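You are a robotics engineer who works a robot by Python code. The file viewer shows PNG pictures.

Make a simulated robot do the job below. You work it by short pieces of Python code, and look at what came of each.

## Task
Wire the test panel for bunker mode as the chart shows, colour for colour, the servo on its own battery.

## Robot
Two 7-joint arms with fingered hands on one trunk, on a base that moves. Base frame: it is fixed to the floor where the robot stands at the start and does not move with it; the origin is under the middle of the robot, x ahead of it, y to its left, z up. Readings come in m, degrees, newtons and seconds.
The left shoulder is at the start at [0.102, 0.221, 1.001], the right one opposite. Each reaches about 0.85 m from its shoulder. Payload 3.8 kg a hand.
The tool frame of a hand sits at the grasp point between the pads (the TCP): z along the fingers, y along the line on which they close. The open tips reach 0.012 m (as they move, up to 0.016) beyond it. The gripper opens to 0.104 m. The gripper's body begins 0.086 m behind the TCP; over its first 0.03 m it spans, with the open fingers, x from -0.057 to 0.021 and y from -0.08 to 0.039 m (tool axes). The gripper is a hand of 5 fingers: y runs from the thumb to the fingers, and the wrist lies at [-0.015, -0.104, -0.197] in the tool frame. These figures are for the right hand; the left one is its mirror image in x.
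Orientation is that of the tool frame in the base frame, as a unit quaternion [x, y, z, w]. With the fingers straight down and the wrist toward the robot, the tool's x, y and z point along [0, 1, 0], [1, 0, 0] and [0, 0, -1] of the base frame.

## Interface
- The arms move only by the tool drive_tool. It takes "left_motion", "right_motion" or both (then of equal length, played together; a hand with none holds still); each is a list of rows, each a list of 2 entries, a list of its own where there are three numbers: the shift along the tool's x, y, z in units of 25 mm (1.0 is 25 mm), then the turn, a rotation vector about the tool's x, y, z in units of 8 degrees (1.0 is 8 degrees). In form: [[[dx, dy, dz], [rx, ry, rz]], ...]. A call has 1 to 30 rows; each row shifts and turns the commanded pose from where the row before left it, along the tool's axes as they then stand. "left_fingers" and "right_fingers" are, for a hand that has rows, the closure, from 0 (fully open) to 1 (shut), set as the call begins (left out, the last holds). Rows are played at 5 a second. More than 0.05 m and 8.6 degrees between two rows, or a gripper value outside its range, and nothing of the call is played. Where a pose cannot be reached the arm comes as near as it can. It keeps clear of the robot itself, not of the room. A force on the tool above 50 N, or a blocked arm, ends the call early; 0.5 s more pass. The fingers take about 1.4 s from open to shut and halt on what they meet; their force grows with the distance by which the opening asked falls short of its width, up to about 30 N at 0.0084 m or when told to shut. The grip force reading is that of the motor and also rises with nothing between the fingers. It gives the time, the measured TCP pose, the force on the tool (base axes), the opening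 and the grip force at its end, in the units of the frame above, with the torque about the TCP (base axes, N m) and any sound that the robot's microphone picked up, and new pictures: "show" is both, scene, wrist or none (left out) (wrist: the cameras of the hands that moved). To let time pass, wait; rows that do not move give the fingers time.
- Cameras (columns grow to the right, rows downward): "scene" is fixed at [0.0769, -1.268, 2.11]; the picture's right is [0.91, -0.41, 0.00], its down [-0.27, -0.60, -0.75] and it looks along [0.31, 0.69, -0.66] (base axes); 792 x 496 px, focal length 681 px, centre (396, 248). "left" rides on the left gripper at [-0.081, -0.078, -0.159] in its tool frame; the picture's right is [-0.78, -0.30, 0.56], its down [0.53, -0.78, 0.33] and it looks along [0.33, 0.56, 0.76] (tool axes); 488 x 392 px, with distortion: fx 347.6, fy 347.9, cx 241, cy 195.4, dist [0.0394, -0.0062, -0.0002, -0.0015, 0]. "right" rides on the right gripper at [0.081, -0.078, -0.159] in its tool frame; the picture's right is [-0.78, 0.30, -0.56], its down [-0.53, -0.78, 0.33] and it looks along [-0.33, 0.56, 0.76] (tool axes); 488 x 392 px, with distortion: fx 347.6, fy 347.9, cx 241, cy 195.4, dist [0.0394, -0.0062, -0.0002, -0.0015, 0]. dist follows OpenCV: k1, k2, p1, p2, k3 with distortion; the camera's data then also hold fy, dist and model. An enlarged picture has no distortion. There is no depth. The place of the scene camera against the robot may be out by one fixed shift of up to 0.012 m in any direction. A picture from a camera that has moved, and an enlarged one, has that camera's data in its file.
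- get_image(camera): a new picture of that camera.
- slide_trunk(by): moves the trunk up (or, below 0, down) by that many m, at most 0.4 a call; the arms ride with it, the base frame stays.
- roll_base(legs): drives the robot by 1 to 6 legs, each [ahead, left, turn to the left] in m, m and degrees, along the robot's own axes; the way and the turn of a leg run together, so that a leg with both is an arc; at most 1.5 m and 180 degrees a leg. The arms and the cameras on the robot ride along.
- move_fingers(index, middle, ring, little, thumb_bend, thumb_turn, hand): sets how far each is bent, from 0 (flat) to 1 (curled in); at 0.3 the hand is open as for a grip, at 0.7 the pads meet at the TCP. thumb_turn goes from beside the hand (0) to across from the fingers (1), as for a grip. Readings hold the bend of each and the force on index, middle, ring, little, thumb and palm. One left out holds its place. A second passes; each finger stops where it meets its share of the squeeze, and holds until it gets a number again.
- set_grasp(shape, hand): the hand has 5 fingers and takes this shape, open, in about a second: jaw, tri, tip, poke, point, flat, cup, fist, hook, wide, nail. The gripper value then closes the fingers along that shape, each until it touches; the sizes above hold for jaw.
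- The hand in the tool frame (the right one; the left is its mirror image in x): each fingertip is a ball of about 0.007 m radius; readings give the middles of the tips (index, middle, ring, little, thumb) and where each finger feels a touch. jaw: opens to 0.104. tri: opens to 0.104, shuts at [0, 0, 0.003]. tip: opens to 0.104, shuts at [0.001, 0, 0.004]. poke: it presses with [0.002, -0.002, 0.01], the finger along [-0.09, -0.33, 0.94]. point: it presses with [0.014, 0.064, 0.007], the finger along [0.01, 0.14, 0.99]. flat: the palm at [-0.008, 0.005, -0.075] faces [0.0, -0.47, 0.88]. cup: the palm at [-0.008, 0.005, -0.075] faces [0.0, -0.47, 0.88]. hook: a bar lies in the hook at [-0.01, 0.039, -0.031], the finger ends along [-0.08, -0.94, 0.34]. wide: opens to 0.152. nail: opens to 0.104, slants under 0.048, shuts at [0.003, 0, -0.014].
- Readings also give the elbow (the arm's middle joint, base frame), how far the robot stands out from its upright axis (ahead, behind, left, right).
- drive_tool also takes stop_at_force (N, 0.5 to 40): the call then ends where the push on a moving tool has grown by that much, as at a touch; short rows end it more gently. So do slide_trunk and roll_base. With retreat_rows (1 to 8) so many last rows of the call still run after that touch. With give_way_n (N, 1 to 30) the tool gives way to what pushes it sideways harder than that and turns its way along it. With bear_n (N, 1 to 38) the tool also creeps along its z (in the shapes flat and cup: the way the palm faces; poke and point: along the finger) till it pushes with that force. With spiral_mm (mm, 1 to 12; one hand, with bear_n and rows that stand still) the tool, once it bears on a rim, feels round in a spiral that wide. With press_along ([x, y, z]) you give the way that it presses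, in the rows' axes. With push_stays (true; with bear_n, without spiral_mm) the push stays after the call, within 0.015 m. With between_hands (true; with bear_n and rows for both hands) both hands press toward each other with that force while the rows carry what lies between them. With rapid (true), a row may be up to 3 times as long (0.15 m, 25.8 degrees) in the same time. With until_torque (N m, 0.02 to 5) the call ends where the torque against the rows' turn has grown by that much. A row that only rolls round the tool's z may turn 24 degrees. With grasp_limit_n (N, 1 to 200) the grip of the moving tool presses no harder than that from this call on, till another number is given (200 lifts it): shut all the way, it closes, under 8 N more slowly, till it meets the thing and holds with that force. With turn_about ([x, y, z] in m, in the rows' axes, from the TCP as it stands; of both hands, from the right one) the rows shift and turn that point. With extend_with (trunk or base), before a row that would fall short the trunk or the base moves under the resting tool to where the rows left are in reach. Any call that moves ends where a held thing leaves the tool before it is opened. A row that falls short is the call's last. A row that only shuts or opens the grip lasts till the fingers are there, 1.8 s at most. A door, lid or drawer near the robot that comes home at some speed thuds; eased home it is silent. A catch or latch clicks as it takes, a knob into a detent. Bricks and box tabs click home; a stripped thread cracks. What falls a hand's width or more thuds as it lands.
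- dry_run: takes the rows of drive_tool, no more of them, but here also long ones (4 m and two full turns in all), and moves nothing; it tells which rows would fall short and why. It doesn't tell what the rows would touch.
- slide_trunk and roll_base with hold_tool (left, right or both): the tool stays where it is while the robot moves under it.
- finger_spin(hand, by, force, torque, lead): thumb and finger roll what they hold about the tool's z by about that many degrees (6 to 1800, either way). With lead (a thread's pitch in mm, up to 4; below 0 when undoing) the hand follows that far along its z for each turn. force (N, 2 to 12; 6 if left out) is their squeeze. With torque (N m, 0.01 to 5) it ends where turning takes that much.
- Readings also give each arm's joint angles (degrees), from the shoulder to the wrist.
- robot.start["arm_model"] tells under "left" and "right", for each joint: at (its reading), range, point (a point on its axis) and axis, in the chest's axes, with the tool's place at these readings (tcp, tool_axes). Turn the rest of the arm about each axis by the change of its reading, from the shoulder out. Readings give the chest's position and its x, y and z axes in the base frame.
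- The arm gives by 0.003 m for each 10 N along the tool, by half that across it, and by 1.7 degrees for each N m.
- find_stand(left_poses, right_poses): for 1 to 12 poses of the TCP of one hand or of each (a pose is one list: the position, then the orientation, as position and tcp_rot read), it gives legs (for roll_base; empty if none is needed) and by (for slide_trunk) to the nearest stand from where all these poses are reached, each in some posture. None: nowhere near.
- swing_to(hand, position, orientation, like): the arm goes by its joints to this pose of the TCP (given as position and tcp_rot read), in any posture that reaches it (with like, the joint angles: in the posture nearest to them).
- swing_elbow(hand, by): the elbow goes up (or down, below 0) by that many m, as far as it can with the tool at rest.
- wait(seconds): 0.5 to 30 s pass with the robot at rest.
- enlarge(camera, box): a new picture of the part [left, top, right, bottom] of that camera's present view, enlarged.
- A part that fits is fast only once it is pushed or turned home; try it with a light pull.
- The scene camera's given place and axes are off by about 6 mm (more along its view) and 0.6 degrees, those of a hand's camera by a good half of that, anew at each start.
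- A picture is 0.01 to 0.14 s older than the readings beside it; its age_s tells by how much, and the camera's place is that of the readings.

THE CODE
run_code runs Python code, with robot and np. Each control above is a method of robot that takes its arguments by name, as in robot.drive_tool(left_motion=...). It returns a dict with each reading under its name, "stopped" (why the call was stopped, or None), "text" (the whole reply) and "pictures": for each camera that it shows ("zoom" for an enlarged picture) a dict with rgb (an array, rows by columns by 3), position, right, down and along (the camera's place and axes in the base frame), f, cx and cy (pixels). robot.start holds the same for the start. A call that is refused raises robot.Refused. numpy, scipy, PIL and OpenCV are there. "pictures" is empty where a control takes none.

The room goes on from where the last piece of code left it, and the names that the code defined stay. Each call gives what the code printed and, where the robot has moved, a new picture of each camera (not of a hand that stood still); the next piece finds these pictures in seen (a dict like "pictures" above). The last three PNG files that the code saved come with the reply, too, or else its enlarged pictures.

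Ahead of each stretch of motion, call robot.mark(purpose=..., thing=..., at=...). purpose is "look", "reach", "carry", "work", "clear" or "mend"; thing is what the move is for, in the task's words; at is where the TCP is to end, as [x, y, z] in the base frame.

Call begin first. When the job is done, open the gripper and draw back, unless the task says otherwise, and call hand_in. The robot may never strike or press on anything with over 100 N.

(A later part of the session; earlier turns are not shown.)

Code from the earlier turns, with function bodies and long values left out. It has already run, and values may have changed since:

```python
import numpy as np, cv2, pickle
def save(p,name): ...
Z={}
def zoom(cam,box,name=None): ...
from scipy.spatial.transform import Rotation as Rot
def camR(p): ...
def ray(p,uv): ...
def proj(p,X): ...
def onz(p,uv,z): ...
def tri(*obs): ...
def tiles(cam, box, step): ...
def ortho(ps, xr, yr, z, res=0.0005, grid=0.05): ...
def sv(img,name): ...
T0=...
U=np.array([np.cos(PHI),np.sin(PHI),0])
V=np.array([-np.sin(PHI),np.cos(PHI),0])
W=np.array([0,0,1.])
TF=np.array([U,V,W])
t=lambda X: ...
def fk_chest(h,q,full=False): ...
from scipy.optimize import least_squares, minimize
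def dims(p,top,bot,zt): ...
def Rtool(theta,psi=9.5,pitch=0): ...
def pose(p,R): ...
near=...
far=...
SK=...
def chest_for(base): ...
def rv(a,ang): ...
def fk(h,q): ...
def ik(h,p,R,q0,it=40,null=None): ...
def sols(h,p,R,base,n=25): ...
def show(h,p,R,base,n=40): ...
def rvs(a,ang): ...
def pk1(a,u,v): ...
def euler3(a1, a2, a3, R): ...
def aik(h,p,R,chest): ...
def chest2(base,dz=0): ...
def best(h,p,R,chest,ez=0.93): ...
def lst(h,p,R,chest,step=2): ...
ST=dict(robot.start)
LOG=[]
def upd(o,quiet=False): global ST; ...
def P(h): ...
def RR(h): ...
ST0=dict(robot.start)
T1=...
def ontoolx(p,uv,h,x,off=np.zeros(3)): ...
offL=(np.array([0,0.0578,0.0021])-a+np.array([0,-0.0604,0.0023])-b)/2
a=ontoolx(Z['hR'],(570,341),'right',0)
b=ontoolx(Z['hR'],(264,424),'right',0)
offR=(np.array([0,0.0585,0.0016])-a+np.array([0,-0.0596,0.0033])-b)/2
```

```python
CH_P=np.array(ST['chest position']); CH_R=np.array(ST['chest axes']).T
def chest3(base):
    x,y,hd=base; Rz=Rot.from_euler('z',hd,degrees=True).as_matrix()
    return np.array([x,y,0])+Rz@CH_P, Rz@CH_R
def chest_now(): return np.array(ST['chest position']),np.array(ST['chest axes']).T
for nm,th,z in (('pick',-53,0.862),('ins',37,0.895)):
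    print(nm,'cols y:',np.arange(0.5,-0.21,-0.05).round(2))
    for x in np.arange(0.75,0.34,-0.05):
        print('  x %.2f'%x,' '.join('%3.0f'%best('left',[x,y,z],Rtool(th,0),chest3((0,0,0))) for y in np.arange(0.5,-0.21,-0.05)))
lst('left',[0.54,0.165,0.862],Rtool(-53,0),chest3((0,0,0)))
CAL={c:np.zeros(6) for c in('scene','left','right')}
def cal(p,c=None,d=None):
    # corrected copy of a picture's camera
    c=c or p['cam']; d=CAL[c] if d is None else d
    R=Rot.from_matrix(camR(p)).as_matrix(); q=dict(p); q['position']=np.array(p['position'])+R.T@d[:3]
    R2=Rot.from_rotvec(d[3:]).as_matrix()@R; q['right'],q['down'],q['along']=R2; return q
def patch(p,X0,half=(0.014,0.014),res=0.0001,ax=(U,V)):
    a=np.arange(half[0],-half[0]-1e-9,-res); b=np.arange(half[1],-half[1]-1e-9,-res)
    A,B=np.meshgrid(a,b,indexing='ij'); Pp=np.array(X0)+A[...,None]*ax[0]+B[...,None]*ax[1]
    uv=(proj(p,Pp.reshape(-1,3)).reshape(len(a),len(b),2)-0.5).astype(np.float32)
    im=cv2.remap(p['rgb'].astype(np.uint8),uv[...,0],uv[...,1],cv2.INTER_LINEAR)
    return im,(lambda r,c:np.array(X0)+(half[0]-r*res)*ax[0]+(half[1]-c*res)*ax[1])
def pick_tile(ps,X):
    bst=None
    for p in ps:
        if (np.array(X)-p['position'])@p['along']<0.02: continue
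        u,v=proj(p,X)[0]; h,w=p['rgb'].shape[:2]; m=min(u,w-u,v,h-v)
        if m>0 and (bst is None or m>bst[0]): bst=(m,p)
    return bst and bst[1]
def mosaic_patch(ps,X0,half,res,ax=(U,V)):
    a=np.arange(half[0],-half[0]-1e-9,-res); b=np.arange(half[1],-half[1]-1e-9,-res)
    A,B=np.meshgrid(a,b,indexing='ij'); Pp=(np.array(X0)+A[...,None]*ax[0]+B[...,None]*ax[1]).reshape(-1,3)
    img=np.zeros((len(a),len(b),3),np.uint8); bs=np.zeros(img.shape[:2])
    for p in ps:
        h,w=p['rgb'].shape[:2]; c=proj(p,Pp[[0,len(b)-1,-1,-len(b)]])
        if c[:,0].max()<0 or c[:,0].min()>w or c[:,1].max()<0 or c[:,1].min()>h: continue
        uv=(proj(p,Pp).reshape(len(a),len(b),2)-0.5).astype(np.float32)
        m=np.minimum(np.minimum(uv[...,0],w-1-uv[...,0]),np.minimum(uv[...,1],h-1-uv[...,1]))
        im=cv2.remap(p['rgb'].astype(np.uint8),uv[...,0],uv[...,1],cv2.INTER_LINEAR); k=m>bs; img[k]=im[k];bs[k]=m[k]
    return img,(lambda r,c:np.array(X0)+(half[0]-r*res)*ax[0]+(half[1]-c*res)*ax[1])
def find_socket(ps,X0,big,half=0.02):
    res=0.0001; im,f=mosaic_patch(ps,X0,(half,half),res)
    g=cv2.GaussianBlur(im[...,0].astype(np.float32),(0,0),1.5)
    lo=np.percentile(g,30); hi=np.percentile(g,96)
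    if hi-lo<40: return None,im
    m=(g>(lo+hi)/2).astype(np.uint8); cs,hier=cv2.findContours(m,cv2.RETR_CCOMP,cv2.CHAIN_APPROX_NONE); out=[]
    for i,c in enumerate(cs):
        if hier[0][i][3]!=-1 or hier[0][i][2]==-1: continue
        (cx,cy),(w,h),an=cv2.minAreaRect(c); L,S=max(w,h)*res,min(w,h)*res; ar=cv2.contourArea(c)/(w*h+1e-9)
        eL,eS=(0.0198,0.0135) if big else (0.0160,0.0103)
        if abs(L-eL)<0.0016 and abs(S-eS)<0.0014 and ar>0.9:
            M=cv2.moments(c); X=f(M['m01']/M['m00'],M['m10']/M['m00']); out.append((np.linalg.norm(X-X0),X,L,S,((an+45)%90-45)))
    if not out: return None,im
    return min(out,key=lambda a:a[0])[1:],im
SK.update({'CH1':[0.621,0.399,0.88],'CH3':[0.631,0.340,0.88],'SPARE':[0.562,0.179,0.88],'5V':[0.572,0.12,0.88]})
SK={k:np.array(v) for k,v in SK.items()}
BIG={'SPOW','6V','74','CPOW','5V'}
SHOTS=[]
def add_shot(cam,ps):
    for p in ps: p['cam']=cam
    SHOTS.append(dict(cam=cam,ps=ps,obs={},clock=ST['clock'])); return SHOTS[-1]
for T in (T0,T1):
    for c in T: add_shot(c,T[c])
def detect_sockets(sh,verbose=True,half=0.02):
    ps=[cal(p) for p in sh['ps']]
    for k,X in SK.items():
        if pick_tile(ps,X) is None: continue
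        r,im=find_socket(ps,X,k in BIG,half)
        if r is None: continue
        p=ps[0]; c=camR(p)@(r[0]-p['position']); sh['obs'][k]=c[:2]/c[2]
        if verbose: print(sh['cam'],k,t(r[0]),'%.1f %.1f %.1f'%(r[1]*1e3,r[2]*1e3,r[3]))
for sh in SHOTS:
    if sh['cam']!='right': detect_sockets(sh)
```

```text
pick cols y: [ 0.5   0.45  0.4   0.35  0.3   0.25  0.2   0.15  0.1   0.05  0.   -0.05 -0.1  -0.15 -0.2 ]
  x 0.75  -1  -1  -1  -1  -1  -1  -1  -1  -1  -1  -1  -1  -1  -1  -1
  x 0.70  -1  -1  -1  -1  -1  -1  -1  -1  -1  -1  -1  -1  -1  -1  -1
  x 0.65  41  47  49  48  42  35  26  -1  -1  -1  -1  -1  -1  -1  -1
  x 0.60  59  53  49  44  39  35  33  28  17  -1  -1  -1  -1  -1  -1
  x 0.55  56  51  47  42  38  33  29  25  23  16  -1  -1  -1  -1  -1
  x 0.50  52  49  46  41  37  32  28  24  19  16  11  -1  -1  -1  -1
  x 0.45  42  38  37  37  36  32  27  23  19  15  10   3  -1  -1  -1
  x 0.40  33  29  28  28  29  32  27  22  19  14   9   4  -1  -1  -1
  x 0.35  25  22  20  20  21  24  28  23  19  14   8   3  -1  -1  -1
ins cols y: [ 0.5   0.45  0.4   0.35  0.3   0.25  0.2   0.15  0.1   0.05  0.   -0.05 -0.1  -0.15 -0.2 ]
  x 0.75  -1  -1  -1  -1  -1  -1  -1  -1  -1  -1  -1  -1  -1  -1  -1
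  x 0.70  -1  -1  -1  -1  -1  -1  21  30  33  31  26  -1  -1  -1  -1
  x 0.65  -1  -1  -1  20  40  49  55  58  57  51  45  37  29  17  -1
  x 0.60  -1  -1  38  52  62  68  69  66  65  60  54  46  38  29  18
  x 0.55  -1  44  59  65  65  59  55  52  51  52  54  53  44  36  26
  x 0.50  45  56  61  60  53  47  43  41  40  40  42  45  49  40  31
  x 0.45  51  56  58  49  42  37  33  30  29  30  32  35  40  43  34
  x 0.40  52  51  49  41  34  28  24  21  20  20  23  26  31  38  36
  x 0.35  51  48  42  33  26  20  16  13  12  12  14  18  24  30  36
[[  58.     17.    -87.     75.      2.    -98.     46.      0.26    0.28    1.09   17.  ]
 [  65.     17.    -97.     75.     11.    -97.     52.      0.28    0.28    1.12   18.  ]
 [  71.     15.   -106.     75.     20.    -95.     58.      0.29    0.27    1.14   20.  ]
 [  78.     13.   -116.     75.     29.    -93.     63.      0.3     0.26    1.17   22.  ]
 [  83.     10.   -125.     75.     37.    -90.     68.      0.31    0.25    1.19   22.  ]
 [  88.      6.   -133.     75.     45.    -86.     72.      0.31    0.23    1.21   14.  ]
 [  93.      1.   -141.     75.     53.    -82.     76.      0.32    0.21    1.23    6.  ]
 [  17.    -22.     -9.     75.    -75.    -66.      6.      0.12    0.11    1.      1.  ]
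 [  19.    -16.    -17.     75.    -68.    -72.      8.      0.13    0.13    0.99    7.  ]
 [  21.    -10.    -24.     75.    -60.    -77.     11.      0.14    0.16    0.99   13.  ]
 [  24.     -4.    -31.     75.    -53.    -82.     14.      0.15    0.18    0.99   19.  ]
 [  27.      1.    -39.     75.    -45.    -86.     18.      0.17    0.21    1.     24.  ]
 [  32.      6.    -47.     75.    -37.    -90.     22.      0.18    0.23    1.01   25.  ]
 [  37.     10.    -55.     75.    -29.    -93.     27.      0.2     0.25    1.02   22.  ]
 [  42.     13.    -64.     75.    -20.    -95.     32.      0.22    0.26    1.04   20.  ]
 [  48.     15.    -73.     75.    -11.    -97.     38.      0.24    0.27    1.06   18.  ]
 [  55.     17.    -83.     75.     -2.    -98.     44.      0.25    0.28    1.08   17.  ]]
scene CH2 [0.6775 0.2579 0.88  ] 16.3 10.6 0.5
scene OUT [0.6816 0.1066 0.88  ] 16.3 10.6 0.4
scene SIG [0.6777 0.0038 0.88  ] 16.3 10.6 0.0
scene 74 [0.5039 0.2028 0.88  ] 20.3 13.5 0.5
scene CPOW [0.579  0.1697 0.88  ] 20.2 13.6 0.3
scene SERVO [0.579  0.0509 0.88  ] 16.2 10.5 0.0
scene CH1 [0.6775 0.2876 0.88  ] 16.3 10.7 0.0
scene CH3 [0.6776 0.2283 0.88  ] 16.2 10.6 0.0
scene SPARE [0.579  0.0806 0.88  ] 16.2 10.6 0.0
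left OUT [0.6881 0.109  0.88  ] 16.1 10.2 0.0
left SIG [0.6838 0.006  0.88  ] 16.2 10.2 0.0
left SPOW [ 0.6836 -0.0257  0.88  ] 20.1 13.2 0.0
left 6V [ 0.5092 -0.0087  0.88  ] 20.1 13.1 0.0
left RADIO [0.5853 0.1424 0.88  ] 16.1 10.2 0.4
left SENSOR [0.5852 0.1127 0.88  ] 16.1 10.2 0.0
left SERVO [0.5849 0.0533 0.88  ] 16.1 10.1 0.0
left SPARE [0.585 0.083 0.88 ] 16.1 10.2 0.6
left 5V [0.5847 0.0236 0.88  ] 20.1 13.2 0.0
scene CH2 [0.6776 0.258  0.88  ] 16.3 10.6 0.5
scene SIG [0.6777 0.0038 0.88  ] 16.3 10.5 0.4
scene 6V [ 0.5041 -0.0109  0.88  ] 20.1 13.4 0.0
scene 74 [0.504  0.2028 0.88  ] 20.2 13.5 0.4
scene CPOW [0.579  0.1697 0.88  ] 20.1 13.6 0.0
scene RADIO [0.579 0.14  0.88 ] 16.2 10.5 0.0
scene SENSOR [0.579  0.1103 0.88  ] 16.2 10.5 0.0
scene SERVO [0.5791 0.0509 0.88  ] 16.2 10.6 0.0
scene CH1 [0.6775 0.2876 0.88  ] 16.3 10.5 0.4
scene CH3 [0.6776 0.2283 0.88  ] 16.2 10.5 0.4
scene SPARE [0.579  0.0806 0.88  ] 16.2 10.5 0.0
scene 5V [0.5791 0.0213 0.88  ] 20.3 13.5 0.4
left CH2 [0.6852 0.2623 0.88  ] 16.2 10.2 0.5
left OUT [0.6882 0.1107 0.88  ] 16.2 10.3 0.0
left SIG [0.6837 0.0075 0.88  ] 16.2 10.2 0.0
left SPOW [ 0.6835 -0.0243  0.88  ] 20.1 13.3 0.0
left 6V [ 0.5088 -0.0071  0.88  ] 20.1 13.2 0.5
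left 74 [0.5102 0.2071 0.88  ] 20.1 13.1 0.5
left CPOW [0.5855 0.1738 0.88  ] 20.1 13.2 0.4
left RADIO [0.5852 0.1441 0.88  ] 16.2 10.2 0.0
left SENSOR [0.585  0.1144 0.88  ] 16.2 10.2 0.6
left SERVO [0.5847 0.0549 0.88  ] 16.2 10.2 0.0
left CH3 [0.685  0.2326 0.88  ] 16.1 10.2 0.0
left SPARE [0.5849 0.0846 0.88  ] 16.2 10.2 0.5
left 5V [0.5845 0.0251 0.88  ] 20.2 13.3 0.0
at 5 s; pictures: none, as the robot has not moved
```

```python
ZT=0.8555
DIM={'big':dict(L=0.020,w=0.016,t=0.009,tl=0.008,tw=0.012,tt=0.0053),'small':dict(L=0.020,w=0.013,t=0.008,tl=0.007,tw=0.008,tt=0.003)}
kind=lambda c:'big' if c in('red','yellow') else 'small'
CHR={'red':(0.74,0.14,0.12),'purple':(0.365,0.16,0.475),'yellow':(0.53,0.415,0.055),'orange':(0.63,0.29,0.08),'white':(0.355,0.33,0.315)}
def box(x0,x1,w,tk): return np.array([[x,y,z] for x in(x0,x1) for y in(-w/2,w/2) for z in(-tk/2,tk/2)])
def rbox(x0,x1,w,tk,r=0.0007):
    c=box(x0+r,x1-r,w-2*r,tk-2*r); d=np.array([[a,b,e] for a in(-1,0,1) for b in(-1,0,1) for e in(-1,0,1) if (a,b,e)!=(0,0,0)],float); d/=np.linalg.norm(d,axis=1)[:,None]
    return (c[:,None]+r*d[None]).reshape(-1,3)
def parts(c,D=None):
    D=D or DIM[kind(c)]; out=[rbox(-D['L']/2,D['L']/2,D['w'],D['t'])]
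    if kind(c)=='big': out.append(rbox(0.005,D['L']/2+D['tl'],D['tw'],D['tt'],0.0004))
    return out
def sdf_hull(uv,pts):
    h=cv2.convexHull(uv.astype(np.float32),returnPoints=False)[:,0]; a=uv[h]; b=np.roll(a,-1,0); e=b-a; l2=(e*e).sum(1)+1e-12
    d=pts[:,None]-a[None]; s=np.clip((d*e).sum(2)/l2,0,1); ds=np.linalg.norm(d-s[...,None]*e,axis=2).min(1)
    cr=e[None,:,0]*d[...,1]-e[None,:,1]*d[...,0]; ins=(cr>=0).all(1)|(cr<=0).all(1)
    return np.where(ins,-ds,ds)
def virt(ps,X0,half=0.024,n=400):
    # virtual pinhole picture aimed at X0 from the same centre
    p0=ps[0]; o=np.array(p0['position']); a=np.array(X0)-o; dist=np.linalg.norm(a); a/=dist
    r=np.array(p0['right'])-a*(a@p0['right']); r/=np.linalg.norm(r); d=np.cross(a,r)
    im,_=mosaic_patch(ps,X0,(half,half),2*half/(n-1),ax=(-d,-r))
    return dict(rgb=im,position=o,right=r,down=d,along=a,f=dist/(2*half/(n-1)),cx=(n-1)/2+0.5,cy=(n-1)/2+0.5,mm=2000*half/(n-1))
def seg(im,c,bg=None):
    g=cv2.GaussianBlur(im.astype(np.float32),(0,0),1.2); s=g.sum(2); ch=g/(s[...,None]+1e-6)
    if bg is None: bg=np.median(ch[s>60],0)
    d=np.array(CHR[c])-bg; w=((ch-bg)@d)/(d@d); perp=np.linalg.norm(ch-bg-w[...,None]*d,axis=2)/np.linalg.norm(d)
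    m=(w>0.55)&(perp<0.6)&(s>(230 if c=='white' else 95))
    return cv2.morphologyEx(m.astype(np.uint8),cv2.MORPH_OPEN,np.ones((5,5),np.uint8))
def plugR(yaw,side):
    # columns: axis toward the tongue, width, thickness; yaw = direction of the width
    ps=np.radians(yaw); w=np.array([np.cos(ps),np.sin(ps),0]); a=np.array([-np.sin(ps),np.cos(ps),0])*(1 if side=='n' else -1)
    return np.array([a,np.cross(W,a),W]).T
def outline(ps,X0,c,half=0.024):
    vp=virt(ps,X0,half); m=seg(vp['rgb'],c); k=int(0.0042/(vp['mm']/1000))|1
    core=cv2.morphologyEx(m,cv2.MORPH_OPEN,cv2.getStructuringElement(cv2.MORPH_ELLIPSE,(k,k)))
    n,lab,stt,cen=cv2.connectedComponentsWithStats(core)
    if n<2: return vp,None
    i=1+stt[1:,4].argmax(); m=m&cv2.dilate((lab==i).astype(np.uint8),np.ones((11,11),np.uint8))
    cs,_=cv2.findContours(m,cv2.RETR_EXTERNAL,cv2.CHAIN_APPROX_NONE); cc=max(cs,key=len)[:,0].astype(float)+0.5
    return vp,cc[::4]
def sil_res(vp,cc,c,X,R,D=None):
    return np.min([sdf_hull(proj(vp,X+b@R.T),cc) for b in parts(c,D)],0)*vp['mm']
def draw(vp,c,X,R,cc=None,col=(0,255,255)):
    im=vp['rgb'].copy(); D=DIM[kind(c)]
    for b in (box(-D['L']/2,D['L']/2,D['w'],D['t']),box(D['L']/2,D['L']/2+D['tl'],D['tw'],D['tt'])):
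        uv=proj(vp,X+b@R.T)-0.5
        for i in range(8):
            for j in range(i):
                if bin(i^j).count('1')==1: cv2.line(im,tuple((uv[i]*16).astype(int)),tuple((uv[j]*16).astype(int)),col,1,cv2.LINE_AA,4)
    if cc is not None:
        for q in cc[::2]: im[int(q[1]),int(q[0])]=(0,255,0)
    return im
PL={}
for c in near:
    PL[c,'n']=[np.array(near[c][0][:2]+[ZT+0.004]),near[c][1]]; PL[c,'f']=[np.array(far[c][0][:2]+[ZT+0.004]),far[c][1]]
def fit_plug(sh,key,half=0.026):
    c,side=key; X0,yaw=PL[key]; ps=[cal(p) for p in sh['ps']]
    if pick_tile(ps,X0) is None: return None
    vp,cc=outline(ps,X0,c,half)
    if cc is None or len(cc)<30: return None
    x0=onz(vp,cc.mean(0),X0[2])
    f=lambda x: sil_res(vp,cc,c,np.array([x[0],x[1],X0[2]])*[1e-3,1e-3,1],plugR(x[2],side))-x[3]
    r=least_squares(lambda x:np.r_[f(x),x[3]*10],[x0[0]*1e3,x0[1]*1e3,yaw,0],loss='soft_l1',f_scale=0.2,diff_step=None,x_scale=1.0)
    X=np.array([r.x[0]*1e-3,r.x[1]*1e-3,X0[2]]); rms=np.sqrt(np.mean(f(r.x)**2))
    cp=camR(ps[0])@(X-ps[0]['position'])
    return dict(X=X,yaw=r.x[2],rms=rms,b=r.x[3],n=cp[:2]/cp[2],im=draw(vp,c,X,plugR(r.x[2],side),cc))
def sheet(ims,cols=5,sz=240):
    ims=[cv2.resize(i,(sz,sz),interpolation=cv2.INTER_AREA) for i in ims]
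    while len(ims)%cols: ims.append(np.zeros((sz,sz,3),np.uint8))
    return np.vstack([np.hstack(ims[i:i+cols]) for i in range(0,len(ims),cols)])
ims=[]
for i,sh in enumerate(SHOTS):
    for key in PL:
        r=fit_plug(sh,key)
        if r is None: continue
        print(i,sh['cam'],key,r['X'],'yaw %.1f rms %.2f b %.2f'%(r['yaw'],r['rms'],r['b'])); ims.append(r['im']); sh.setdefault('fit',{})[key]=r
sv(sheet(ims,7,200),'fits')
```

```text
0 scene ('white', 'n') [ 0.8404 -0.0619  0.8595] yaw -16.5 rms 2.82 b 0.56
0 scene ('white', 'f') [ 0.8265 -0.4062  0.8595] yaw 2.8 rms 0.89 b -0.20
0 scene ('orange', 'n') [ 0.7238 -0.0712  0.8595] yaw 11.0 rms 0.89 b -0.27
0 scene ('orange', 'f') [ 0.7787 -0.3927  0.8595] yaw 9.7 rms 0.66 b -0.38
0 scene ('yellow', 'f') [ 0.7112 -0.4051  0.8595] yaw 14.6 rms 0.22 b -0.36
0 scene ('purple', 'n') [ 0.5633 -0.0825  0.8595] yaw 13.7 rms 1.09 b -0.91
0 scene ('purple', 'f') [ 0.6317 -0.4012  0.8595] yaw 12.3 rms 0.50 b -0.32
0 scene ('red', 'n') [ 0.4998 -0.0901  0.8595] yaw 3.2 rms 1.44 b -1.34
0 scene ('red', 'f') [ 0.5552 -0.414   0.8595] yaw 9.7 rms 0.51 b -0.36
1 left ('white', 'n') [ 0.8501 -0.0777  0.8595] yaw 6.7 rms 3.01 b 0.82
1 left ('orange', 'n') [ 0.7285 -0.0674  0.8595] yaw 9.1 rms 0.39 b -0.12
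1 left ('yellow', 'n') [ 0.6363 -0.0836  0.8595] yaw 13.3 rms 0.23 b -0.12
1 left ('purple', 'n') [ 0.5683 -0.0786  0.8595] yaw 13.4 rms 1.15 b -0.50
2 right ('white', 'f') [ 0.8327 -0.4068  0.8595] yaw 2.2 rms 0.36 b -0.06
2 right ('orange', 'f') [ 0.7846 -0.3929  0.8595] yaw 9.0 rms 0.38 b -0.31
2 right ('yellow', 'f') [ 0.7167 -0.4051  0.8595] yaw 13.7 rms 0.41 b -0.44
2 right ('purple', 'f') [ 0.6371 -0.4026  0.8595] yaw 11.6 rms 0.34 b -0.20
2 right ('red', 'f') [ 0.5601 -0.4148  0.8595] yaw 9.4 rms 0.32 b -0.40
3 scene ('white', 'n') [ 0.8405 -0.0619  0.8595] yaw -16.6 rms 2.78 b 0.51
3 scene ('white', 'f') [ 0.8265 -0.4063  0.8595] yaw 2.7 rms 0.86 b -0.20
3 scene ('orange', 'n') [ 0.7239 -0.0713  0.8595] yaw 10.2 rms 0.93 b -0.26
3 scene ('orange', 'f') [ 0.7787 -0.3928  0.8595] yaw 9.8 rms 0.67 b -0.37
3 scene ('yellow', 'n') [ 0.632  -0.0879  0.8595] yaw 15.0 rms 0.91 b -0.57
3 scene ('yellow', 'f') [ 0.7111 -0.4051  0.8595] yaw 14.9 rms 0.18 b -0.36
3 scene ('purple', 'n') [ 0.5637 -0.0818  0.8595] yaw 12.5 rms 0.79 b -0.31
3 scene ('purple', 'f') [ 0.6317 -0.4012  0.8595] yaw 12.5 rms 0.54 b -0.32
3 scene ('red', 'n') [ 0.501  -0.0914  0.8595] yaw 10.3 rms 0.94 b -0.59
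3 scene ('red', 'f') [ 0.5552 -0.414   0.8595] yaw 9.7 rms 0.70 b -0.38
4 left ('white', 'n') [ 0.8159 -0.0763  0.8595] yaw 2.2 rms 0.24 b -0.11
4 left ('orange', 'n') [ 0.7286 -0.0663  0.8595] yaw 8.8 rms 0.30 b -0.01
4 left ('yellow', 'n') [ 0.6365 -0.0822  0.8595] yaw 14.7 rms 0.60 b -0.26
5 right ('white', 'n') [ 0.8181 -0.0778  0.8595] yaw 3.0 rms 0.40 b -0.00
5 right ('white', 'f') [ 0.8328 -0.4062  0.8595] yaw 2.3 rms 0.29 b -0.01
5 right ('orange', 'f') [ 0.7849 -0.3925  0.8595] yaw 9.6 rms 0.27 b -0.16
5 right ('yellow', 'f') [ 0.7169 -0.4048  0.8595] yaw 13.9 rms 0.33 b -0.25
5 right ('purple', 'f') [ 0.6369 -0.4023  0.8595] yaw 12.1 rms 0.21 b -0.16
5 right ('red', 'f') [ 0.5598 -0.4148  0.8595] yaw 9.4 rms 0.19 b -0.34
at 5 s; pictures: fits.png
```

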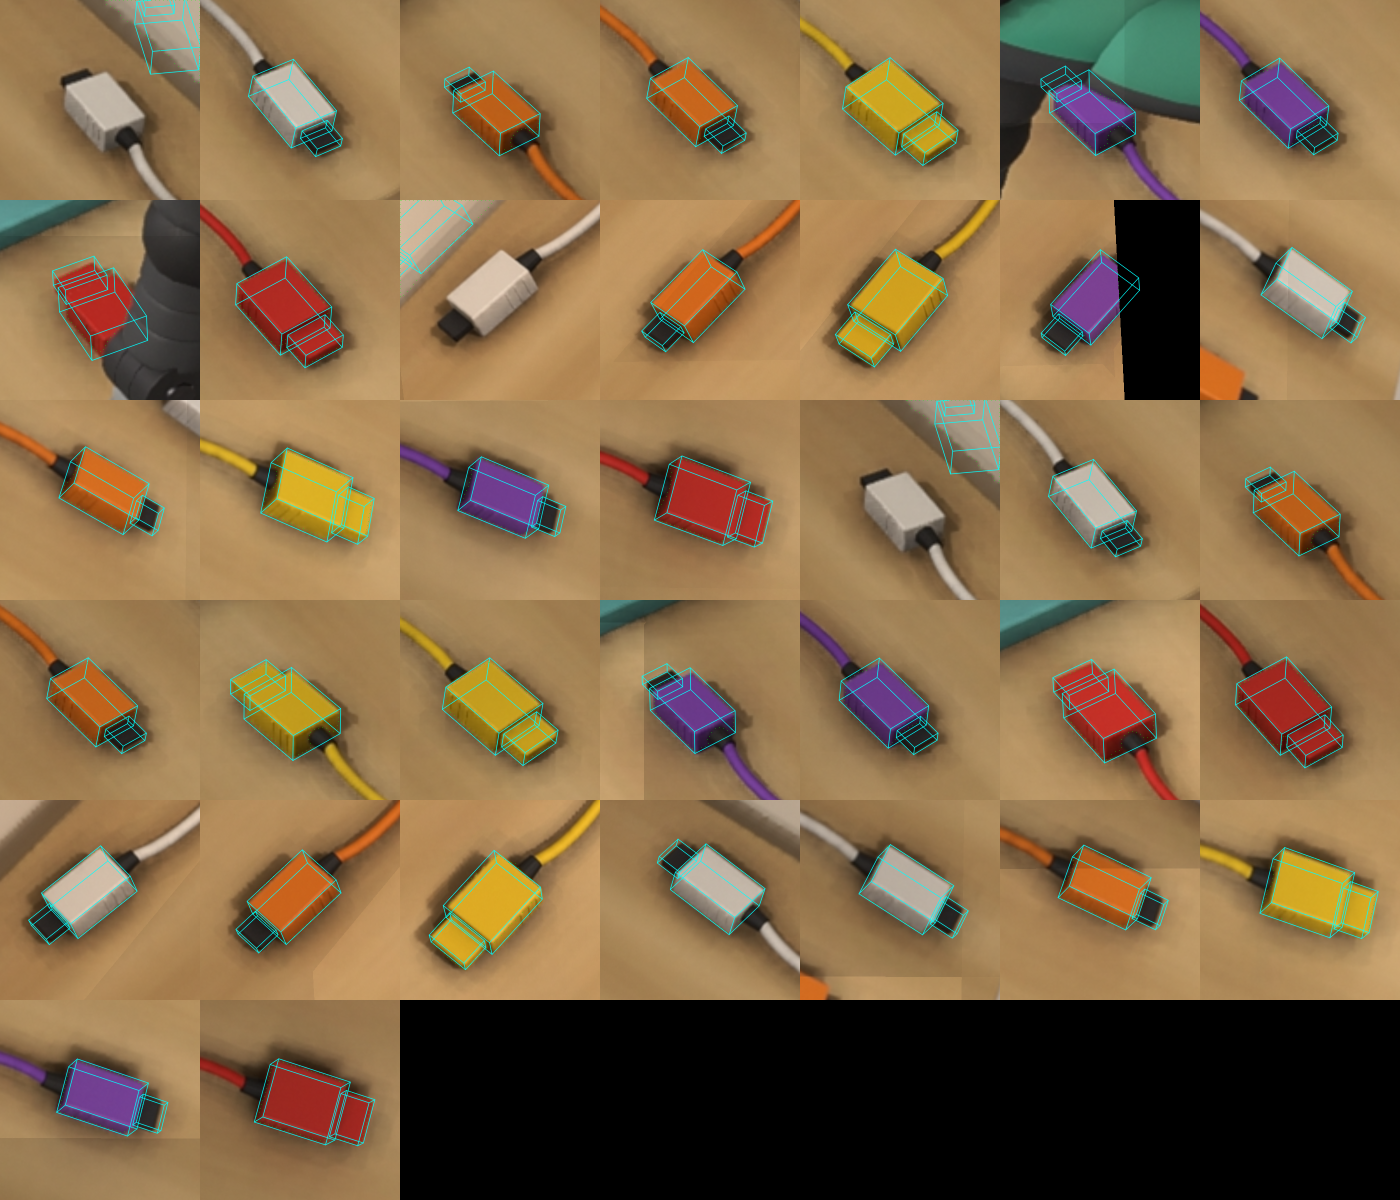

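```python
DIM['big'].update(w=0.0155,t=0.0085,L=0.0198); DIM['small'].update(w=0.0127,t=0.008,L=0.0198)
def outline(ps,X0,c,half=0.024):
    vp=virt(ps,X0,half); m=seg(vp['rgb'],c); k=int(0.0042/(vp['mm']/1000))|1
    core=cv2.morphologyEx(m,cv2.MORPH_OPEN,cv2.getStructuringElement(cv2.MORPH_ELLIPSE,(k,k)))
    n,lab,stt,cen=cv2.connectedComponentsWithStats(core)
    ok=[i for i in range(1,n) if stt[i,4]*vp['mm']**2>50]
    if not ok: return vp,None
    i=min(ok,key=lambda i:np.linalg.norm(cen[i]-200)); m=m&cv2.dilate((lab==i).astype(np.uint8),np.ones((11,11),np.uint8))
    cs,_=cv2.findContours(m,cv2.RETR_EXTERNAL,cv2.CHAIN_APPROX_NONE); cc=max(cs,key=len)[:,0].astype(float)+0.5
    cc=cc[::3]; keep=sdf_hull(cc,cc)>-0.9/vp['mm']
    return vp,cc[keep]
def fit_all(sh,keys=None,skip=(),maxrms=0.4,verbose=True,half=0.026):
    ims=[]
    for key in (keys or list(PL)):
        if key in skip: continue
        r=fit_plug(sh,key,half)
        if r is None: continue
        good=r['rms']<maxrms and abs(r['b'])<0.5
        if verbose: print(sh['cam'],key,r['X'],'yaw %.1f rms %.2f b %.2f'%(r['yaw'],r['rms'],r['b']),'' if good else 'BAD')
        ims.append(r['im'])
        if good: sh['obs'][key]=r['n']; sh.setdefault('yaw',{})[key]=r['yaw']
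    return ims
for i,sh in enumerate(SHOTS): fit_all(sh,verbose=False,skip=[('red','n'),('purple','n')] if i<2 else [])
TIPOBS=[]  # (cam, tool point, normalised image point)
MOUNT={'left':None,'right':None}
for h in MOUNT:
    p=robot.start['pictures'][h]; s=-1 if h=='left' else 1
    Rt=Rot.from_quat(ST0[h+'_tcp_rot']).as_matrix()
    MOUNT[h]=(Rt.T@(p['position']-np.array(ST0[h+'_position'])),Rot.from_matrix(camR(p)).as_matrix()@Rt); print(MOUNT[h])
EXTRA=[]
def BA(verbose=True,sp=0.0004,sr=0.0012):
    global ZT,ZS
    shots=[s for s in SHOTS if s['obs']]; sk=list(SK); pk=list(PL); cams=['scene','left','right']
    nl=len(sk)+len(pk); idx={k:i for i,k in enumerate(sk+pk)}
    hs=[i for i,s in enumerate(shots) if s['cam']!='scene']
    x0=np.r_[np.concatenate([CAL[c] for c in cams]),np.array([SK[k][:2] for k in sk]+[PL[k][0][:2] for k in pk]).ravel(),SK['OUT'][2],ZT,np.zeros(6*len(hs))]
    L0=x0[18:18+2*nl].copy(); dz=np.array([DIM[kind(k[0])]['t']/2 for k in pk])
    pre=[(np.array(s['ps'][0]['position']),Rot.from_matrix(camR(s['ps'][0])).as_matrix(),np.array([idx[k] for k in s['obs']]),np.array(list(s['obs'].values()))) for s in shots]
    pri=np.r_[0.008,0.008,0.011,[0.007]*3,([0.003]*3+[0.004]*3)*2]
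    def un(x): return np.c_[x[18:18+2*nl].reshape(-1,2),np.r_[np.full(len(sk),x[18+2*nl]),x[19+2*nl]+dz]]
    def f(x,parts=False):
        L=un(x); r=[]; e=x[20+2*nl:].reshape(-1,6)
        for i,(s,(o,R,ii,n)) in enumerate(zip(shots,pre)):
            d=x[6*cams.index(s['cam']):][:6]
            if i in hs: d=d+e[hs.index(i)]
            c=(L[ii]-(o+R.T@d[:3]))@(Rot.from_rotvec(d[3:]).as_matrix()@R).T
            sg=np.where(ii<len(sk),0.00012,0.0003)
            r.append(((c[:,:2]-n*c[:,2:])/sg[:,None]).ravel())
        if parts: return r
        for h,X,n,sg in TIPOBS:
            d=x[6*cams.index(h):][:6]; o,R=MOUNT[h]; c=Rot.from_rotvec(d[3:]).as_matrix()@R@(X-(o+R.T@d[:3])); r.append((c[:2]-n*c[2])/sg)
        for g in EXTRA: r.append(np.atleast_1d(g(x[18+2*nl],x[19+2*nl],L,idx)))
        return np.concatenate(r+[x[:18]/pri,(e/np.r_[[sp]*3,[sr]*3]).ravel(),(x[18:18+2*nl]-L0)/0.05])
    r=least_squares(f,x0,x_scale=1e-3,loss='soft_l1',f_scale=2.5)
    x=r.x; L=un(x); sd=np.sqrt(np.diag(np.linalg.inv(r.jac.T@r.jac)))
    for j,c in enumerate(cams): CAL[c]=x[6*j:6*j+6].copy()
    for k in sk: SK[k]=L[idx[k]]
    for k in pk:
        PL[k][0]=L[idx[k]]; ys=[s['yaw'][k] for s in SHOTS if k in s.get('yaw',{})]
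        if ys: PL[k][1]=float(np.median(ys))
    ZT=x[19+2*nl]; ZS=x[18+2*nl]
    if verbose:
        for j,c in enumerate(cams): print(c,(CAL[c][:3]*1e3).round(1),np.degrees(CAL[c][3:]).round(2),'sd',(sd[6*j:6*j+3]*1e3).round(1))
        print('ZS %.4f (%.1f) ZT %.4f (%.1f)'%(ZS,sd[18+2*nl]*1e3,ZT,sd[19+2*nl]*1e3),'xy sd',(sd[18:22]*1e3).round(1))
        print('rms',[round(float(np.sqrt(np.mean(a**2))),1) for a in f(x,True)])
        print('shot err mm',np.abs(x[20+2*nl:].reshape(-1,6)[:,:3]*1e3).max(1).round(1))
BA()
for k in PL: print(k,PL[k][0],t(PL[k][0]),round(PL[k][1],1))
zoom('left',[195,150,245,205],'tl'); zoom('right',[240,155,300,210],'tr'); zoom('right',[170,335,240,392],'tr2')
```

```text
(array([-0.0805, -0.0777, -0.1583]), array([[-0.7759, -0.296 ,  0.557 ],
       [ 0.5346, -0.7773,  0.3316],
       [ 0.3348,  0.5551,  0.7614]]))
(array([ 0.0804, -0.0759, -0.1594]), array([[-0.7766,  0.2964, -0.556 ],
       [-0.5346, -0.7769,  0.3325],
       [-0.3334,  0.5554,  0.7618]]))
scene [-4.2  1.6 -7.8] [-0.14 -0.27  0.14] sd [3.8 2.7 4.3]
left [ 0.4 -1.6 -1.5] [0.11 0.09 0.21] sd [2.3 2.3 2.2]
right [-2.5 -0.6  0.6] [ 0.02 -0.12 -0.08] sd [2.3 2.3 2.2]
ZS 0.8796 (2.7) ZT 0.8537 (2.7) xy sd [2.8 2.8 2.6 2.6]
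rms [0.2, 0.2, 0.4, 0.2, 0.2, 0.3]
shot err mm [0.3 0.1 0.3 0.1]
('white', 'n') [ 0.8199 -0.0774  0.8577] [ 0.7959 -0.2117  0.8577] 2.5
('white', 'f') [ 0.8341 -0.4061  0.8577] [ 0.7557 -0.5382  0.8577] 2.3
('orange', 'n') [ 0.7317 -0.0678  0.8577] [ 0.7105 -0.1876  0.8577] 9.3
('orange', 'f') [ 0.786  -0.3921  0.8577] [ 0.7105 -0.5164  0.8577] 9.4
('yellow', 'n') [ 0.6387 -0.0847  0.8579] [ 0.616  -0.189   0.8579] 13.9
('yellow', 'f') [ 0.7178 -0.4041  0.8579] [ 0.6413 -0.517   0.8579] 14.6
('purple', 'n') [ 0.5698 -0.0789  0.8577] [ 0.549  -0.1719  0.8577] 11.4
('purple', 'f') [ 0.6379 -0.4015  0.8577] [ 0.5629 -0.5013  0.8577] 11.9
('red', 'n') [ 0.5064 -0.0892  0.8579] [ 0.4848 -0.1716  0.8579] 9.8
('red', 'f') [ 0.5605 -0.4135  0.8579] [ 0.4846 -0.5003  0.8579] 9.7
at 5 s; pictures: tl.png, tr.png, tr2.png
```

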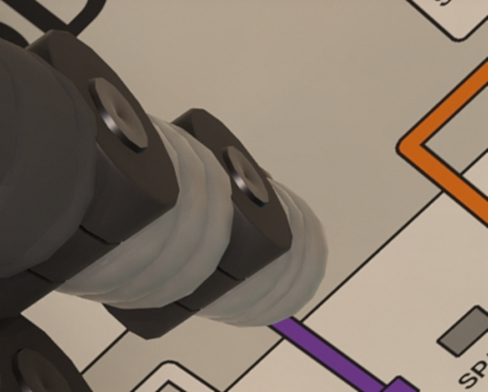

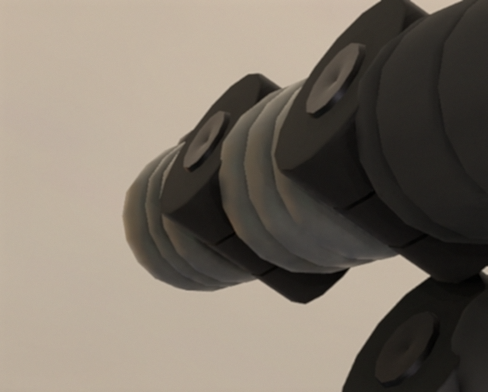

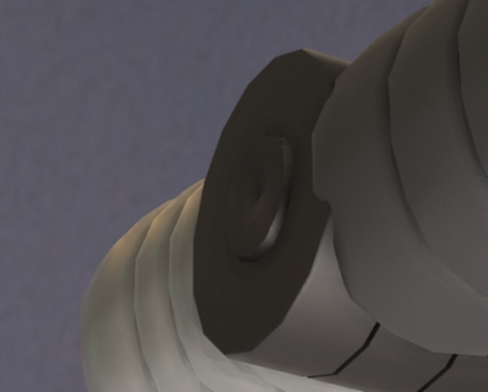

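```python
for h in MOUNT:
    p=T1[h][0]; Rt=RR(h); print(h,Rt.T@(p['position']-P(h)),np.degrees(Rot.from_matrix((Rot.from_matrix(camR(p)).as_matrix()@Rt)@MOUNT[h][1].T).as_rotvec()))
def ft(u,v,z=0): return TF.T@np.array([u,v,z])
def base_now(): return np.array(ST['robot x, y, heading'],float)
def leg_to(u,v,hd=9.5):
    b=base_now(); g=ft(u,v); d=g[:2]-b[:2]; a=np.radians(b[2]); loc=np.array([[np.cos(a),np.sin(a)],[-np.sin(a),np.cos(a)]])@d
    return [float(loc[0]),float(loc[1]),float(hd-b[2])]
print(leg_to(-0.05,-0.336))
b=(*ft(-0.05,-0.336)[:2],9.5); ch=chest3(b)
for h,key,th in (('left',('red','n'),-52),('right',('red','f'),52)):
    print(h,ST[h+'_joint angles']); lst(h,PL[key][0]+[0,0,0.06],Rtool(th,PL[key][1]),ch)
```

```text
left [-0.0795 -0.0785 -0.1576] [-0.0017  0.0433 -0.0515]
right [ 0.0823 -0.0781 -0.1595] [ 0.2073 -0.0369  0.131 ]
[0.004650165790685763, -0.34136265421544904, 9.3]
left [100.5, 26.0, -49.6, 92.5, 62.6, -115.1, 51.1]
[[  67.     21.    -91.     85.     11.   -103.     47.      0.23    0.      1.13   12.  ]
 [  74.     20.   -101.     85.     20.   -101.     54.      0.25   -0.      1.16   14.  ]
 [  82.     18.   -110.     85.     29.    -99.     60.      0.26   -0.01    1.19   16.  ]
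 [  88.     15.   -119.     85.     37.    -95.     65.      0.27   -0.02    1.22   20.  ]
 [  94.     12.   -128.     85.     45.    -91.     70.      0.27   -0.03    1.25   19.  ]
 [ 100.      7.   -136.     85.     53.    -86.     74.      0.28   -0.06    1.27   11.  ]
 [ 104.      1.   -143.     85.     60.    -81.     77.      0.28   -0.08    1.29    4.  ]
 [  17.    -23.    -12.     85.    -72.    -72.     -2.      0.1    -0.22    1.      0.  ]
 [  19.    -16.    -18.     85.    -65.    -78.      0.      0.11   -0.19    1.      7.  ]
 [  21.     -9.    -25.     85.    -57.    -83.      3.      0.12   -0.16    0.99   14.  ]
 [  25.     -3.    -31.     85.    -50.    -88.      7.      0.13   -0.13    0.99   20.  ]
 [  29.      3.    -38.     85.    -42.    -93.     11.      0.14   -0.1     1.     22.  ]
 [  33.      8.    -46.     85.    -34.    -97.     16.      0.15   -0.07    1.01   18.  ]
 [  39.     12.    -54.     85.    -25.   -100.     22.      0.17   -0.05    1.03   15.  ]
 [  45.     16.    -63.     85.    -17.   -102.     28.      0.19   -0.03    1.05   13.  ]
 [  52.     19.    -72.     85.     -7.   -104.     34.      0.2    -0.01    1.08   11.  ]
 [  59.     21.    -81.     85.      2.   -104.     41.      0.22   -0.      1.1    11.  ]]
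right [-2.6, 122.3, 30.5, 90.0, 114.3, -75.0, 16.3]
[[  78.     20.   -105.     85.     24.   -100.     56.      0.35   -0.58    1.17   15.  ]
 [  70.     21.    -96.     85.     15.   -102.     50.      0.34   -0.59    1.14   13.  ]
 [  63.     21.    -86.     85.      6.   -104.     44.      0.32   -0.59    1.12   11.  ]
 [  55.     20.    -76.     85.     -3.   -104.     37.      0.3    -0.59    1.09   11.  ]
 [  48.     18.    -67.     85.    -12.   -103.     31.      0.29   -0.58    1.06   12.  ]
 [  41.     14.    -58.     85.    -21.   -101.     24.      0.27   -0.57    1.04   14.  ]
 [  36.     10.    -50.     85.    -30.    -98.     19.      0.24   -0.55    1.02   17.  ]
 [  30.      5.    -42.     85.    -38.    -95.     13.      0.22   -0.54    1.01   20.  ]
 [  26.     -0.    -35.     85.    -46.    -90.      9.      0.2    -0.51    1.     23.  ]
 [  22.     -6.    -28.     85.    -54.    -85.      4.      0.18   -0.49    0.99   17.  ]
 [  19.    -13.    -21.     85.    -61.    -80.      1.      0.16   -0.46    0.99   10.  ]
 [  17.    -20.    -15.     85.    -68.    -74.     -2.      0.14   -0.43    1.      3.  ]
 [ 104.      2.   -143.     85.     60.    -81.     77.      0.35   -0.5     1.29    4.  ]
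 [ 100.      7.   -135.     85.     52.    -86.     74.      0.36   -0.52    1.27   12.  ]
 [  94.     12.   -127.     85.     45.    -91.     70.      0.36   -0.54    1.25   20.  ]
 [  88.     16.   -119.     85.     37.    -95.     65.      0.36   -0.56    1.22   20.  ]
 [  81.     19.   -110.     85.     28.    -99.     59.      0.35   -0.57    1.19   16.  ]]
at 5 s; pictures: none, as the robot has not moved
```

```python
def leg_to(u,v,hd=9.5):
    b=base_now(); g=ft(u,v); d=g[:2]-b[:2]; dh=hd-b[2]; a=np.radians(b[2]+dh/2)
    loc=np.array([[np.cos(a),np.sin(a)],[-np.sin(a),np.cos(a)]])@d/np.sinc(dh/360)
    return [float(loc[0]),float(loc[1]),float(dh if abs(dh)>0.7 else 0)]
MNT={}
for h in MOUNT:
    s=-1 if h=='left' else 1
    MNT[h]=(np.array([s*0.081,-0.078,-0.159]),MOUNT[h][1])
def campose(h,p=None):
    p=p or robot.get_image(camera=h)['pictures'][h]
    R=Rot.from_matrix(camR(p)).as_matrix().T@MNT[h][1]; return np.array(p['position'])-R@MNT[h][0],R
def shoot(cam,keys=None,size=0.055):
    # enlarged pictures of the landmarks in view; moves nothing
    base=robot.get_image(camera=cam)['pictures'][cam]; base['cam']=cam; pc=cal(base); h,w=base['rgb'].shape[:2]; ps=[]
    pts=[(k,SK[k]) for k in SK]+[(k,PL[k][0]) for k in PL]
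    if keys is not None: pts=[(k,X) for k,X in pts if k in keys]+[(None,np.array(k)) for k in keys if isinstance(k,np.ndarray)]
    for k,X in pts:
        c=camR(pc)@(X-pc['position'])
        if c[2]<0.05 or abs(c[0]/c[2])>0.9 or abs(c[1]/c[2])>0.8: continue
        u,v=proj(pc,X)[0]
        if not(4<u<w-4 and 4<v<h-4): continue
        bh=max(size*base['f']/c[2]*1.15,h/6); bw=bh*w/h; bh=int(min(bh,h)); bw=int(min(bw,w))
        x0=int(np.clip(u-bw/2,0,w-bw)); y0=int(np.clip(v-bh/2,0,h-bh))
        ps.append(robot.enlarge(camera=cam,box=[x0,y0,x0+bw,y0+bh])['pictures']['zoom'])
    if not ps: return None
    sh=add_shot(cam,ps); sh['base']=base; return sh
robot.mark(purpose='reach',thing='red lead',at=[0.506,-0.094,0.865])
o=upd(robot.roll_base(legs=[leg_to(-0.05,-0.336)]))
print(t([*base_now()[:2],0]))
for h in('left','right'):
    p,R=campose(h); print(h,(p-P(h))*1e3,np.degrees(Rot.from_matrix(R@RR(h).T).as_rotvec()))
```

```text
clock: 8.5
left_position: [0.4704, -0.177, 1.3452]
left_tcp_rot: [0.647, 0.762, 0.0, 0.0]
left_ft_force: [-0.3, -0.3, -0.2]
left_ft_torque: [-0.01, 0.0, -0.03]
left_gripper_width: 0.104
left_finger_force: 0.0
left_shape: tip
left_bend: [0.3, 0.93, 0.95, 0.96, 0.3, 0.97]
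left_finger forces: [0.1, 0.1, 0.0, 0.0, 0.0, 0.1]
left_fingertips: [[-0.0001, 0.0578, 0.0021], [0.0094, -0.0035, -0.0468], [0.0251, -0.008, -0.055], [0.0368, -0.0081, -0.0616], [-0.0006, -0.0604, 0.0023]]
left_joint angles: [100.7, 25.9, -49.5, 92.5, 62.7, -115.2, 51.0]
left_elbow: [0.2373, 0.0235, 1.3106]
right_position: [0.523, -0.6499, 1.3544]
right_tcp_rot: [0.647, 0.762, -0.001, -0.001]
right_ft_force: [-0.2, 0.4, 0.1]
right_ft_torque: [0.03, 0.0, -0.02]
right_gripper_width: 0.1039
right_finger_force: 0.1
right_shape: tip
right_bend: [0.3, 0.93, 0.95, 0.96, 0.3, 0.97]
right_finger forces: [0.1, 0.0, 0.0, 0.0, 0.1, 0.1]
right_fingertips: [[0.0009, 0.0585, 0.0016], [-0.0092, -0.0037, -0.0476], [-0.0251, -0.0065, -0.055], [-0.0358, -0.0085, -0.0618], [0.0003, -0.0596, 0.0033]]
right_joint angles: [-2.5, 122.2, 30.5, 90.1, 114.2, -75.1, 16.3]
right_elbow: [0.1431, -0.793, 1.4215]
trunk travel left (down, up): [-0.329, 0.128]
robot x, y, heading: [0.0074, -0.3447, 9.3]
stands out: [0.554, 0.336, 0.406, 0.535]
chest position: [-0.0119, -0.352, 1.2572]
chest axes: [[0.986, 0.1609, -0.0446], [-0.161, 0.9869, 0.001], [0.0442, 0.0062, 0.999]]
[-0.0496 -0.3412  0.    ]
left [-1.6265 -1.4737 -1.4242] [-0.1092 -0.0464 -0.1313]
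right [ 0.1198 -1.0627 -0.2824] [-0.0359 -0.0724 -0.0296]
at 9 s; pictures: scene, right, left
```

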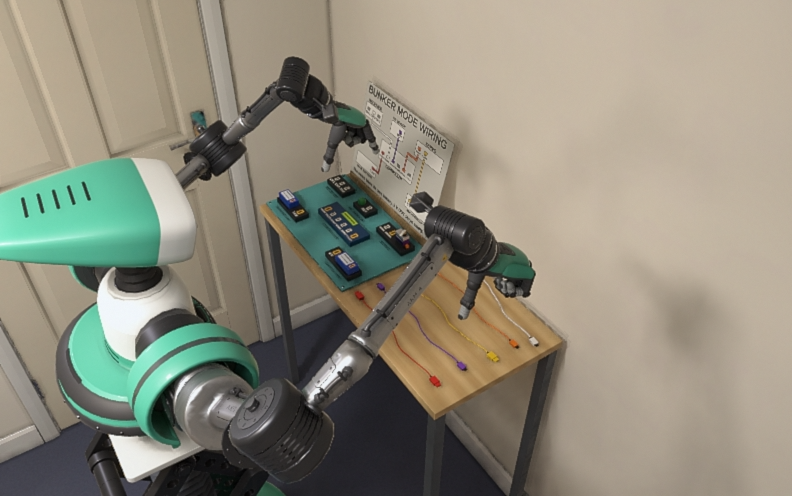

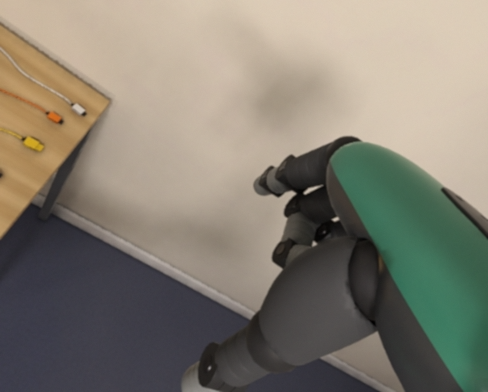

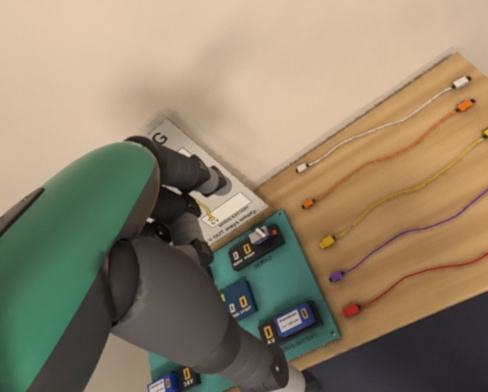

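```python
def survey(cams,verbose=False,keys=None,skip=()):
    ims=[]
    for c in cams:
        sh=shoot(c,keys)
        if sh is None: continue
        detect_sockets(sh,verbose); ims+=fit_all(sh,skip=skip,verbose=verbose); print(c,list(sh['obs']))
    return ims
ims=survey(['left','right'],True); BA()
from scipy.spatial.transform import Slerp
def est(h):
    p,R=campose(h); R2=RR(h); return (p+P(h))/2, Rot.from_rotvec(Rot.from_matrix(R@R2.T).as_rotvec()/2).as_matrix()@R2
def path(start,wps,n=None,vmax=0.035,wmax=6.5,ease=True):
    # smooth poses through waypoints (corners rounded); returns list of (p,R) without the start
    pts=[start]+list(wps); seg_=[max(np.linalg.norm(b[0]-a[0])/vmax,np.degrees(np.linalg.norm(Rot.from_matrix(b[1]@a[1].T).as_rotvec()))/wmax,1e-3) for a,b in zip(pts,pts[1:])]
    s=np.r_[0,np.cumsum(seg_)]; tot=s[-1]
    if n is None: n=max(1,int(np.ceil(tot*(1.25 if ease else 1)))+(1 if ease and tot>1 else 0))
    x=np.arange(1,n+1)/n
    if ease and n>2:
        a=0.2; vm=1/(1-a); x=np.where(x<a,vm*x*x/(2*a),np.where(x>1-a,1-vm*(1-x)**2/(2*a),vm*(x-a/2)))
    ss=np.clip(x*tot,0,tot); sl=Slerp(s,Rot.from_matrix([q[1] for q in pts])); Pp=np.array([q[0] for q in pts])
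    return [(np.array([np.interp(v,s,Pp[:,k]) for k in range(3)]),sl(v).as_matrix()) for v in ss]
def rows_of(start,poses):
    out=[]; p,R=start
    for q,S in poses:
        out.append([[float(a) for a in R.T@(q-p)/0.025],[float(a) for a in np.degrees(Rot.from_matrix(R.T@S).as_rotvec())/8]]); p,R=q,S
    return out
AL=52
PINCH=np.array([0,0,0.004])
def grasp_pose(key,back=0.004,h=0.0072,al=None):
    al=al or AL; X,yaw=PL[key]; a=plugR(yaw,key[1])[:,0]; R=Rtool(-al if key[1]=='n' else al,yaw)
    c=X-a*back; c[2]=ZT+h; return c-R@PINCH,R
gp,gR=grasp_pose(('red','n'))
s0=est('left'); ps=path(s0,[(gp+[0,0,0.06],gR)]); print(len(ps))
print(robot.dry_run(left_motion=rows_of(s0,ps))['text'])
gp2,gR2=grasp_pose(('red','f'))
s1=est('right'); ps2=path(s1,[(gp2+[0,0,0.13],Rtool(10,9.7))]); print(len(ps2))
print(robot.dry_run(right_motion=rows_of(s1,ps2))['text'])
ps2=path(s1,[(gp2+[0,0,0.13],Rtool(10,9.7)),(gp2,gR2)]); print(len(ps2))
print(robot.dry_run(right_motion=rows_of(s1,ps2))['text'])
lst('right',gp2+[0,0,0.13],Rtool(10,9.7),chest_now())
```

```text
left SIG [0.683  0.0012 0.8796] 16.2 10.2 0.0
left SPOW [ 0.683  -0.0307  0.8796] 20.2 13.4 0.0
left 6V [ 0.508  -0.0143  0.8796] 20.1 13.2 0.3
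left 74 [0.5085 0.1995 0.8796] 20.1 13.1 0.4
left SERVO [0.5837 0.0479 0.8796] 16.1 10.2 0.0
left 5V [0.5836 0.0182 0.8796] 20.1 13.1 0.0
left ('white', 'n') [ 0.8186 -0.082   0.8577] yaw 3.0 rms 0.28 b 0.03 
left ('white', 'f') [ 0.834  -0.4113  0.8577] yaw 2.5 rms 0.34 b 0.01 
left ('orange', 'n') [ 0.7305 -0.0724  0.8577] yaw 10.5 rms 0.23 b 0.13 
left ('orange', 'f') [ 0.7857 -0.3972  0.8577] yaw 9.4 rms 0.28 b 0.04 
left ('yellow', 'n') [ 0.6375 -0.0892  0.8579] yaw 14.3 rms 0.26 b 0.06 
left ('purple', 'n') [ 0.5689 -0.0837  0.8577] yaw 12.0 rms 0.19 b -0.11 
left ('red', 'n') [ 0.5058 -0.0933  0.8579] yaw 9.6 rms 0.23 b -0.10 
left ['SIG', 'SPOW', '6V', '74', 'SERVO', '5V', ('white', 'n'), ('white', 'f'), ('orange', 'n'), ('orange', 'f'), ('yellow', 'n'), ('purple', 'n'), ('red', 'n')]
right ('white', 'f') [ 0.8342 -0.4073  0.8577] yaw 2.6 rms 0.30 b 0.07 
right ('orange', 'f') [ 0.786  -0.3934  0.8577] yaw 10.5 rms 0.25 b 0.00 
right ('yellow', 'f') [ 0.7178 -0.4059  0.8579] yaw 14.4 rms 0.25 b 0.17 
right [('white', 'f'), ('orange', 'f'), ('yellow', 'f')]
scene [ -4.    4.1 -12.2] [-0.2  -0.35  0.06] sd [3.3 2.6 3.3]
left [ 0.2 -4.   0. ] [0.14 0.2  0.04] sd [2.2 2.3 2.1]
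right [-1.4 -1.3  0.9] [ 0.09 -0.15 -0.15] sd [2.2 2.3 2.1]
ZS 0.8775 (2.5) ZT 0.8513 (2.5) xy sd [2.4 2.4 2.3 2.3]
rms [0.2, 0.3, 0.3, 0.3, 0.3, 0.3, 0.4, 0.4]
shot err mm [0.4 0.  0.5 0.1 0.3 0. ]
17
every row is in reach
left fingertips at the last pose, as now bent (base frame): [[0.567, -0.083, 0.92], [0.512, -0.126, 0.957], [0.507, -0.123, 0.975], [0.507, -0.121, 0.987], [0.451, -0.103, 0.92]]
17
every row is in reach
right fingertips at the last pose, as now bent (base frame): [[0.618, -0.397, 0.99], [0.557, -0.408, 1.04], [0.557, -0.423, 1.05], [0.557, -0.433, 1.059], [0.502, -0.417, 0.99]]
25
right hand would fall short: row 17, 18, 19, 20, 21, 22, 23, 24 (row 17: joint 1, 2 at its end (1 is at the shoulder); short by 0.015 m and 5.0 degrees; another posture of the arm reaches the last pose; with extend_with the robot looks for a place from which the rows are in reach)
right fingertips at the last pose, as now bent (base frame): [[0.619, -0.398, 0.86], [0.552, -0.377, 0.898], [0.55, -0.381, 0.915], [0.549, -0.382, 0.928], [0.503, -0.419, 0.86]]
[[ 100.     41.   -110.    104.     52.    -68.     71.      0.32   -0.7     1.28   37.  ]
 [  89.     43.    -97.    104.     47.    -74.     66.      0.32   -0.7     1.24   40.  ]
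 [  78.     43.    -84.    104.     42.    -79.     61.      0.31   -0.7     1.2    36.  ]
 [  67.     41.    -71.    104.     36.    -84.     55.      0.31   -0.7     1.16   31.  ]
 [  57.     38.    -59.    104.     30.    -88.     49.      0.29   -0.69    1.12   27.  ]
 [  49.     33.    -48.    104.     23.    -91.     42.      0.28   -0.67    1.09   24.  ]
 [  42.     27.    -39.    104.     16.    -93.     35.      0.27   -0.65    1.06   22.  ]
 [  37.     20.    -32.    104.      9.    -95.     28.      0.25   -0.62    1.04   20.  ]
 [  33.     13.    -25.    104.      2.    -96.     20.      0.24   -0.59    1.02   19.  ]
 [  30.      5.    -19.    104.     -6.    -96.     13.      0.22   -0.56    1.01   19.  ]
 [  27.     -3.    -13.    104.    -13.    -94.      5.      0.21   -0.52    1.     20.  ]
 [  26.    -11.     -8.    104.    -20.    -92.     -2.      0.19   -0.48    1.     12.  ]
 [  25.    -19.     -2.    104.    -27.    -89.     -9.      0.18   -0.45    1.01    4.  ]
 [ 124.     27.   -141.    104.     65.    -49.     85.      0.32   -0.64    1.38    6.  ]
 [ 118.     33.   -132.    104.     61.    -56.     81.      0.32   -0.66    1.35   15.  ]
 [ 110.     38.   -122.    104.     57.    -62.     76.      0.33   -0.68    1.31   25.  ]]
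at 9 s; pictures: scene, 167_zoom.png, 168_zoom.png, 169_zoom.png
```

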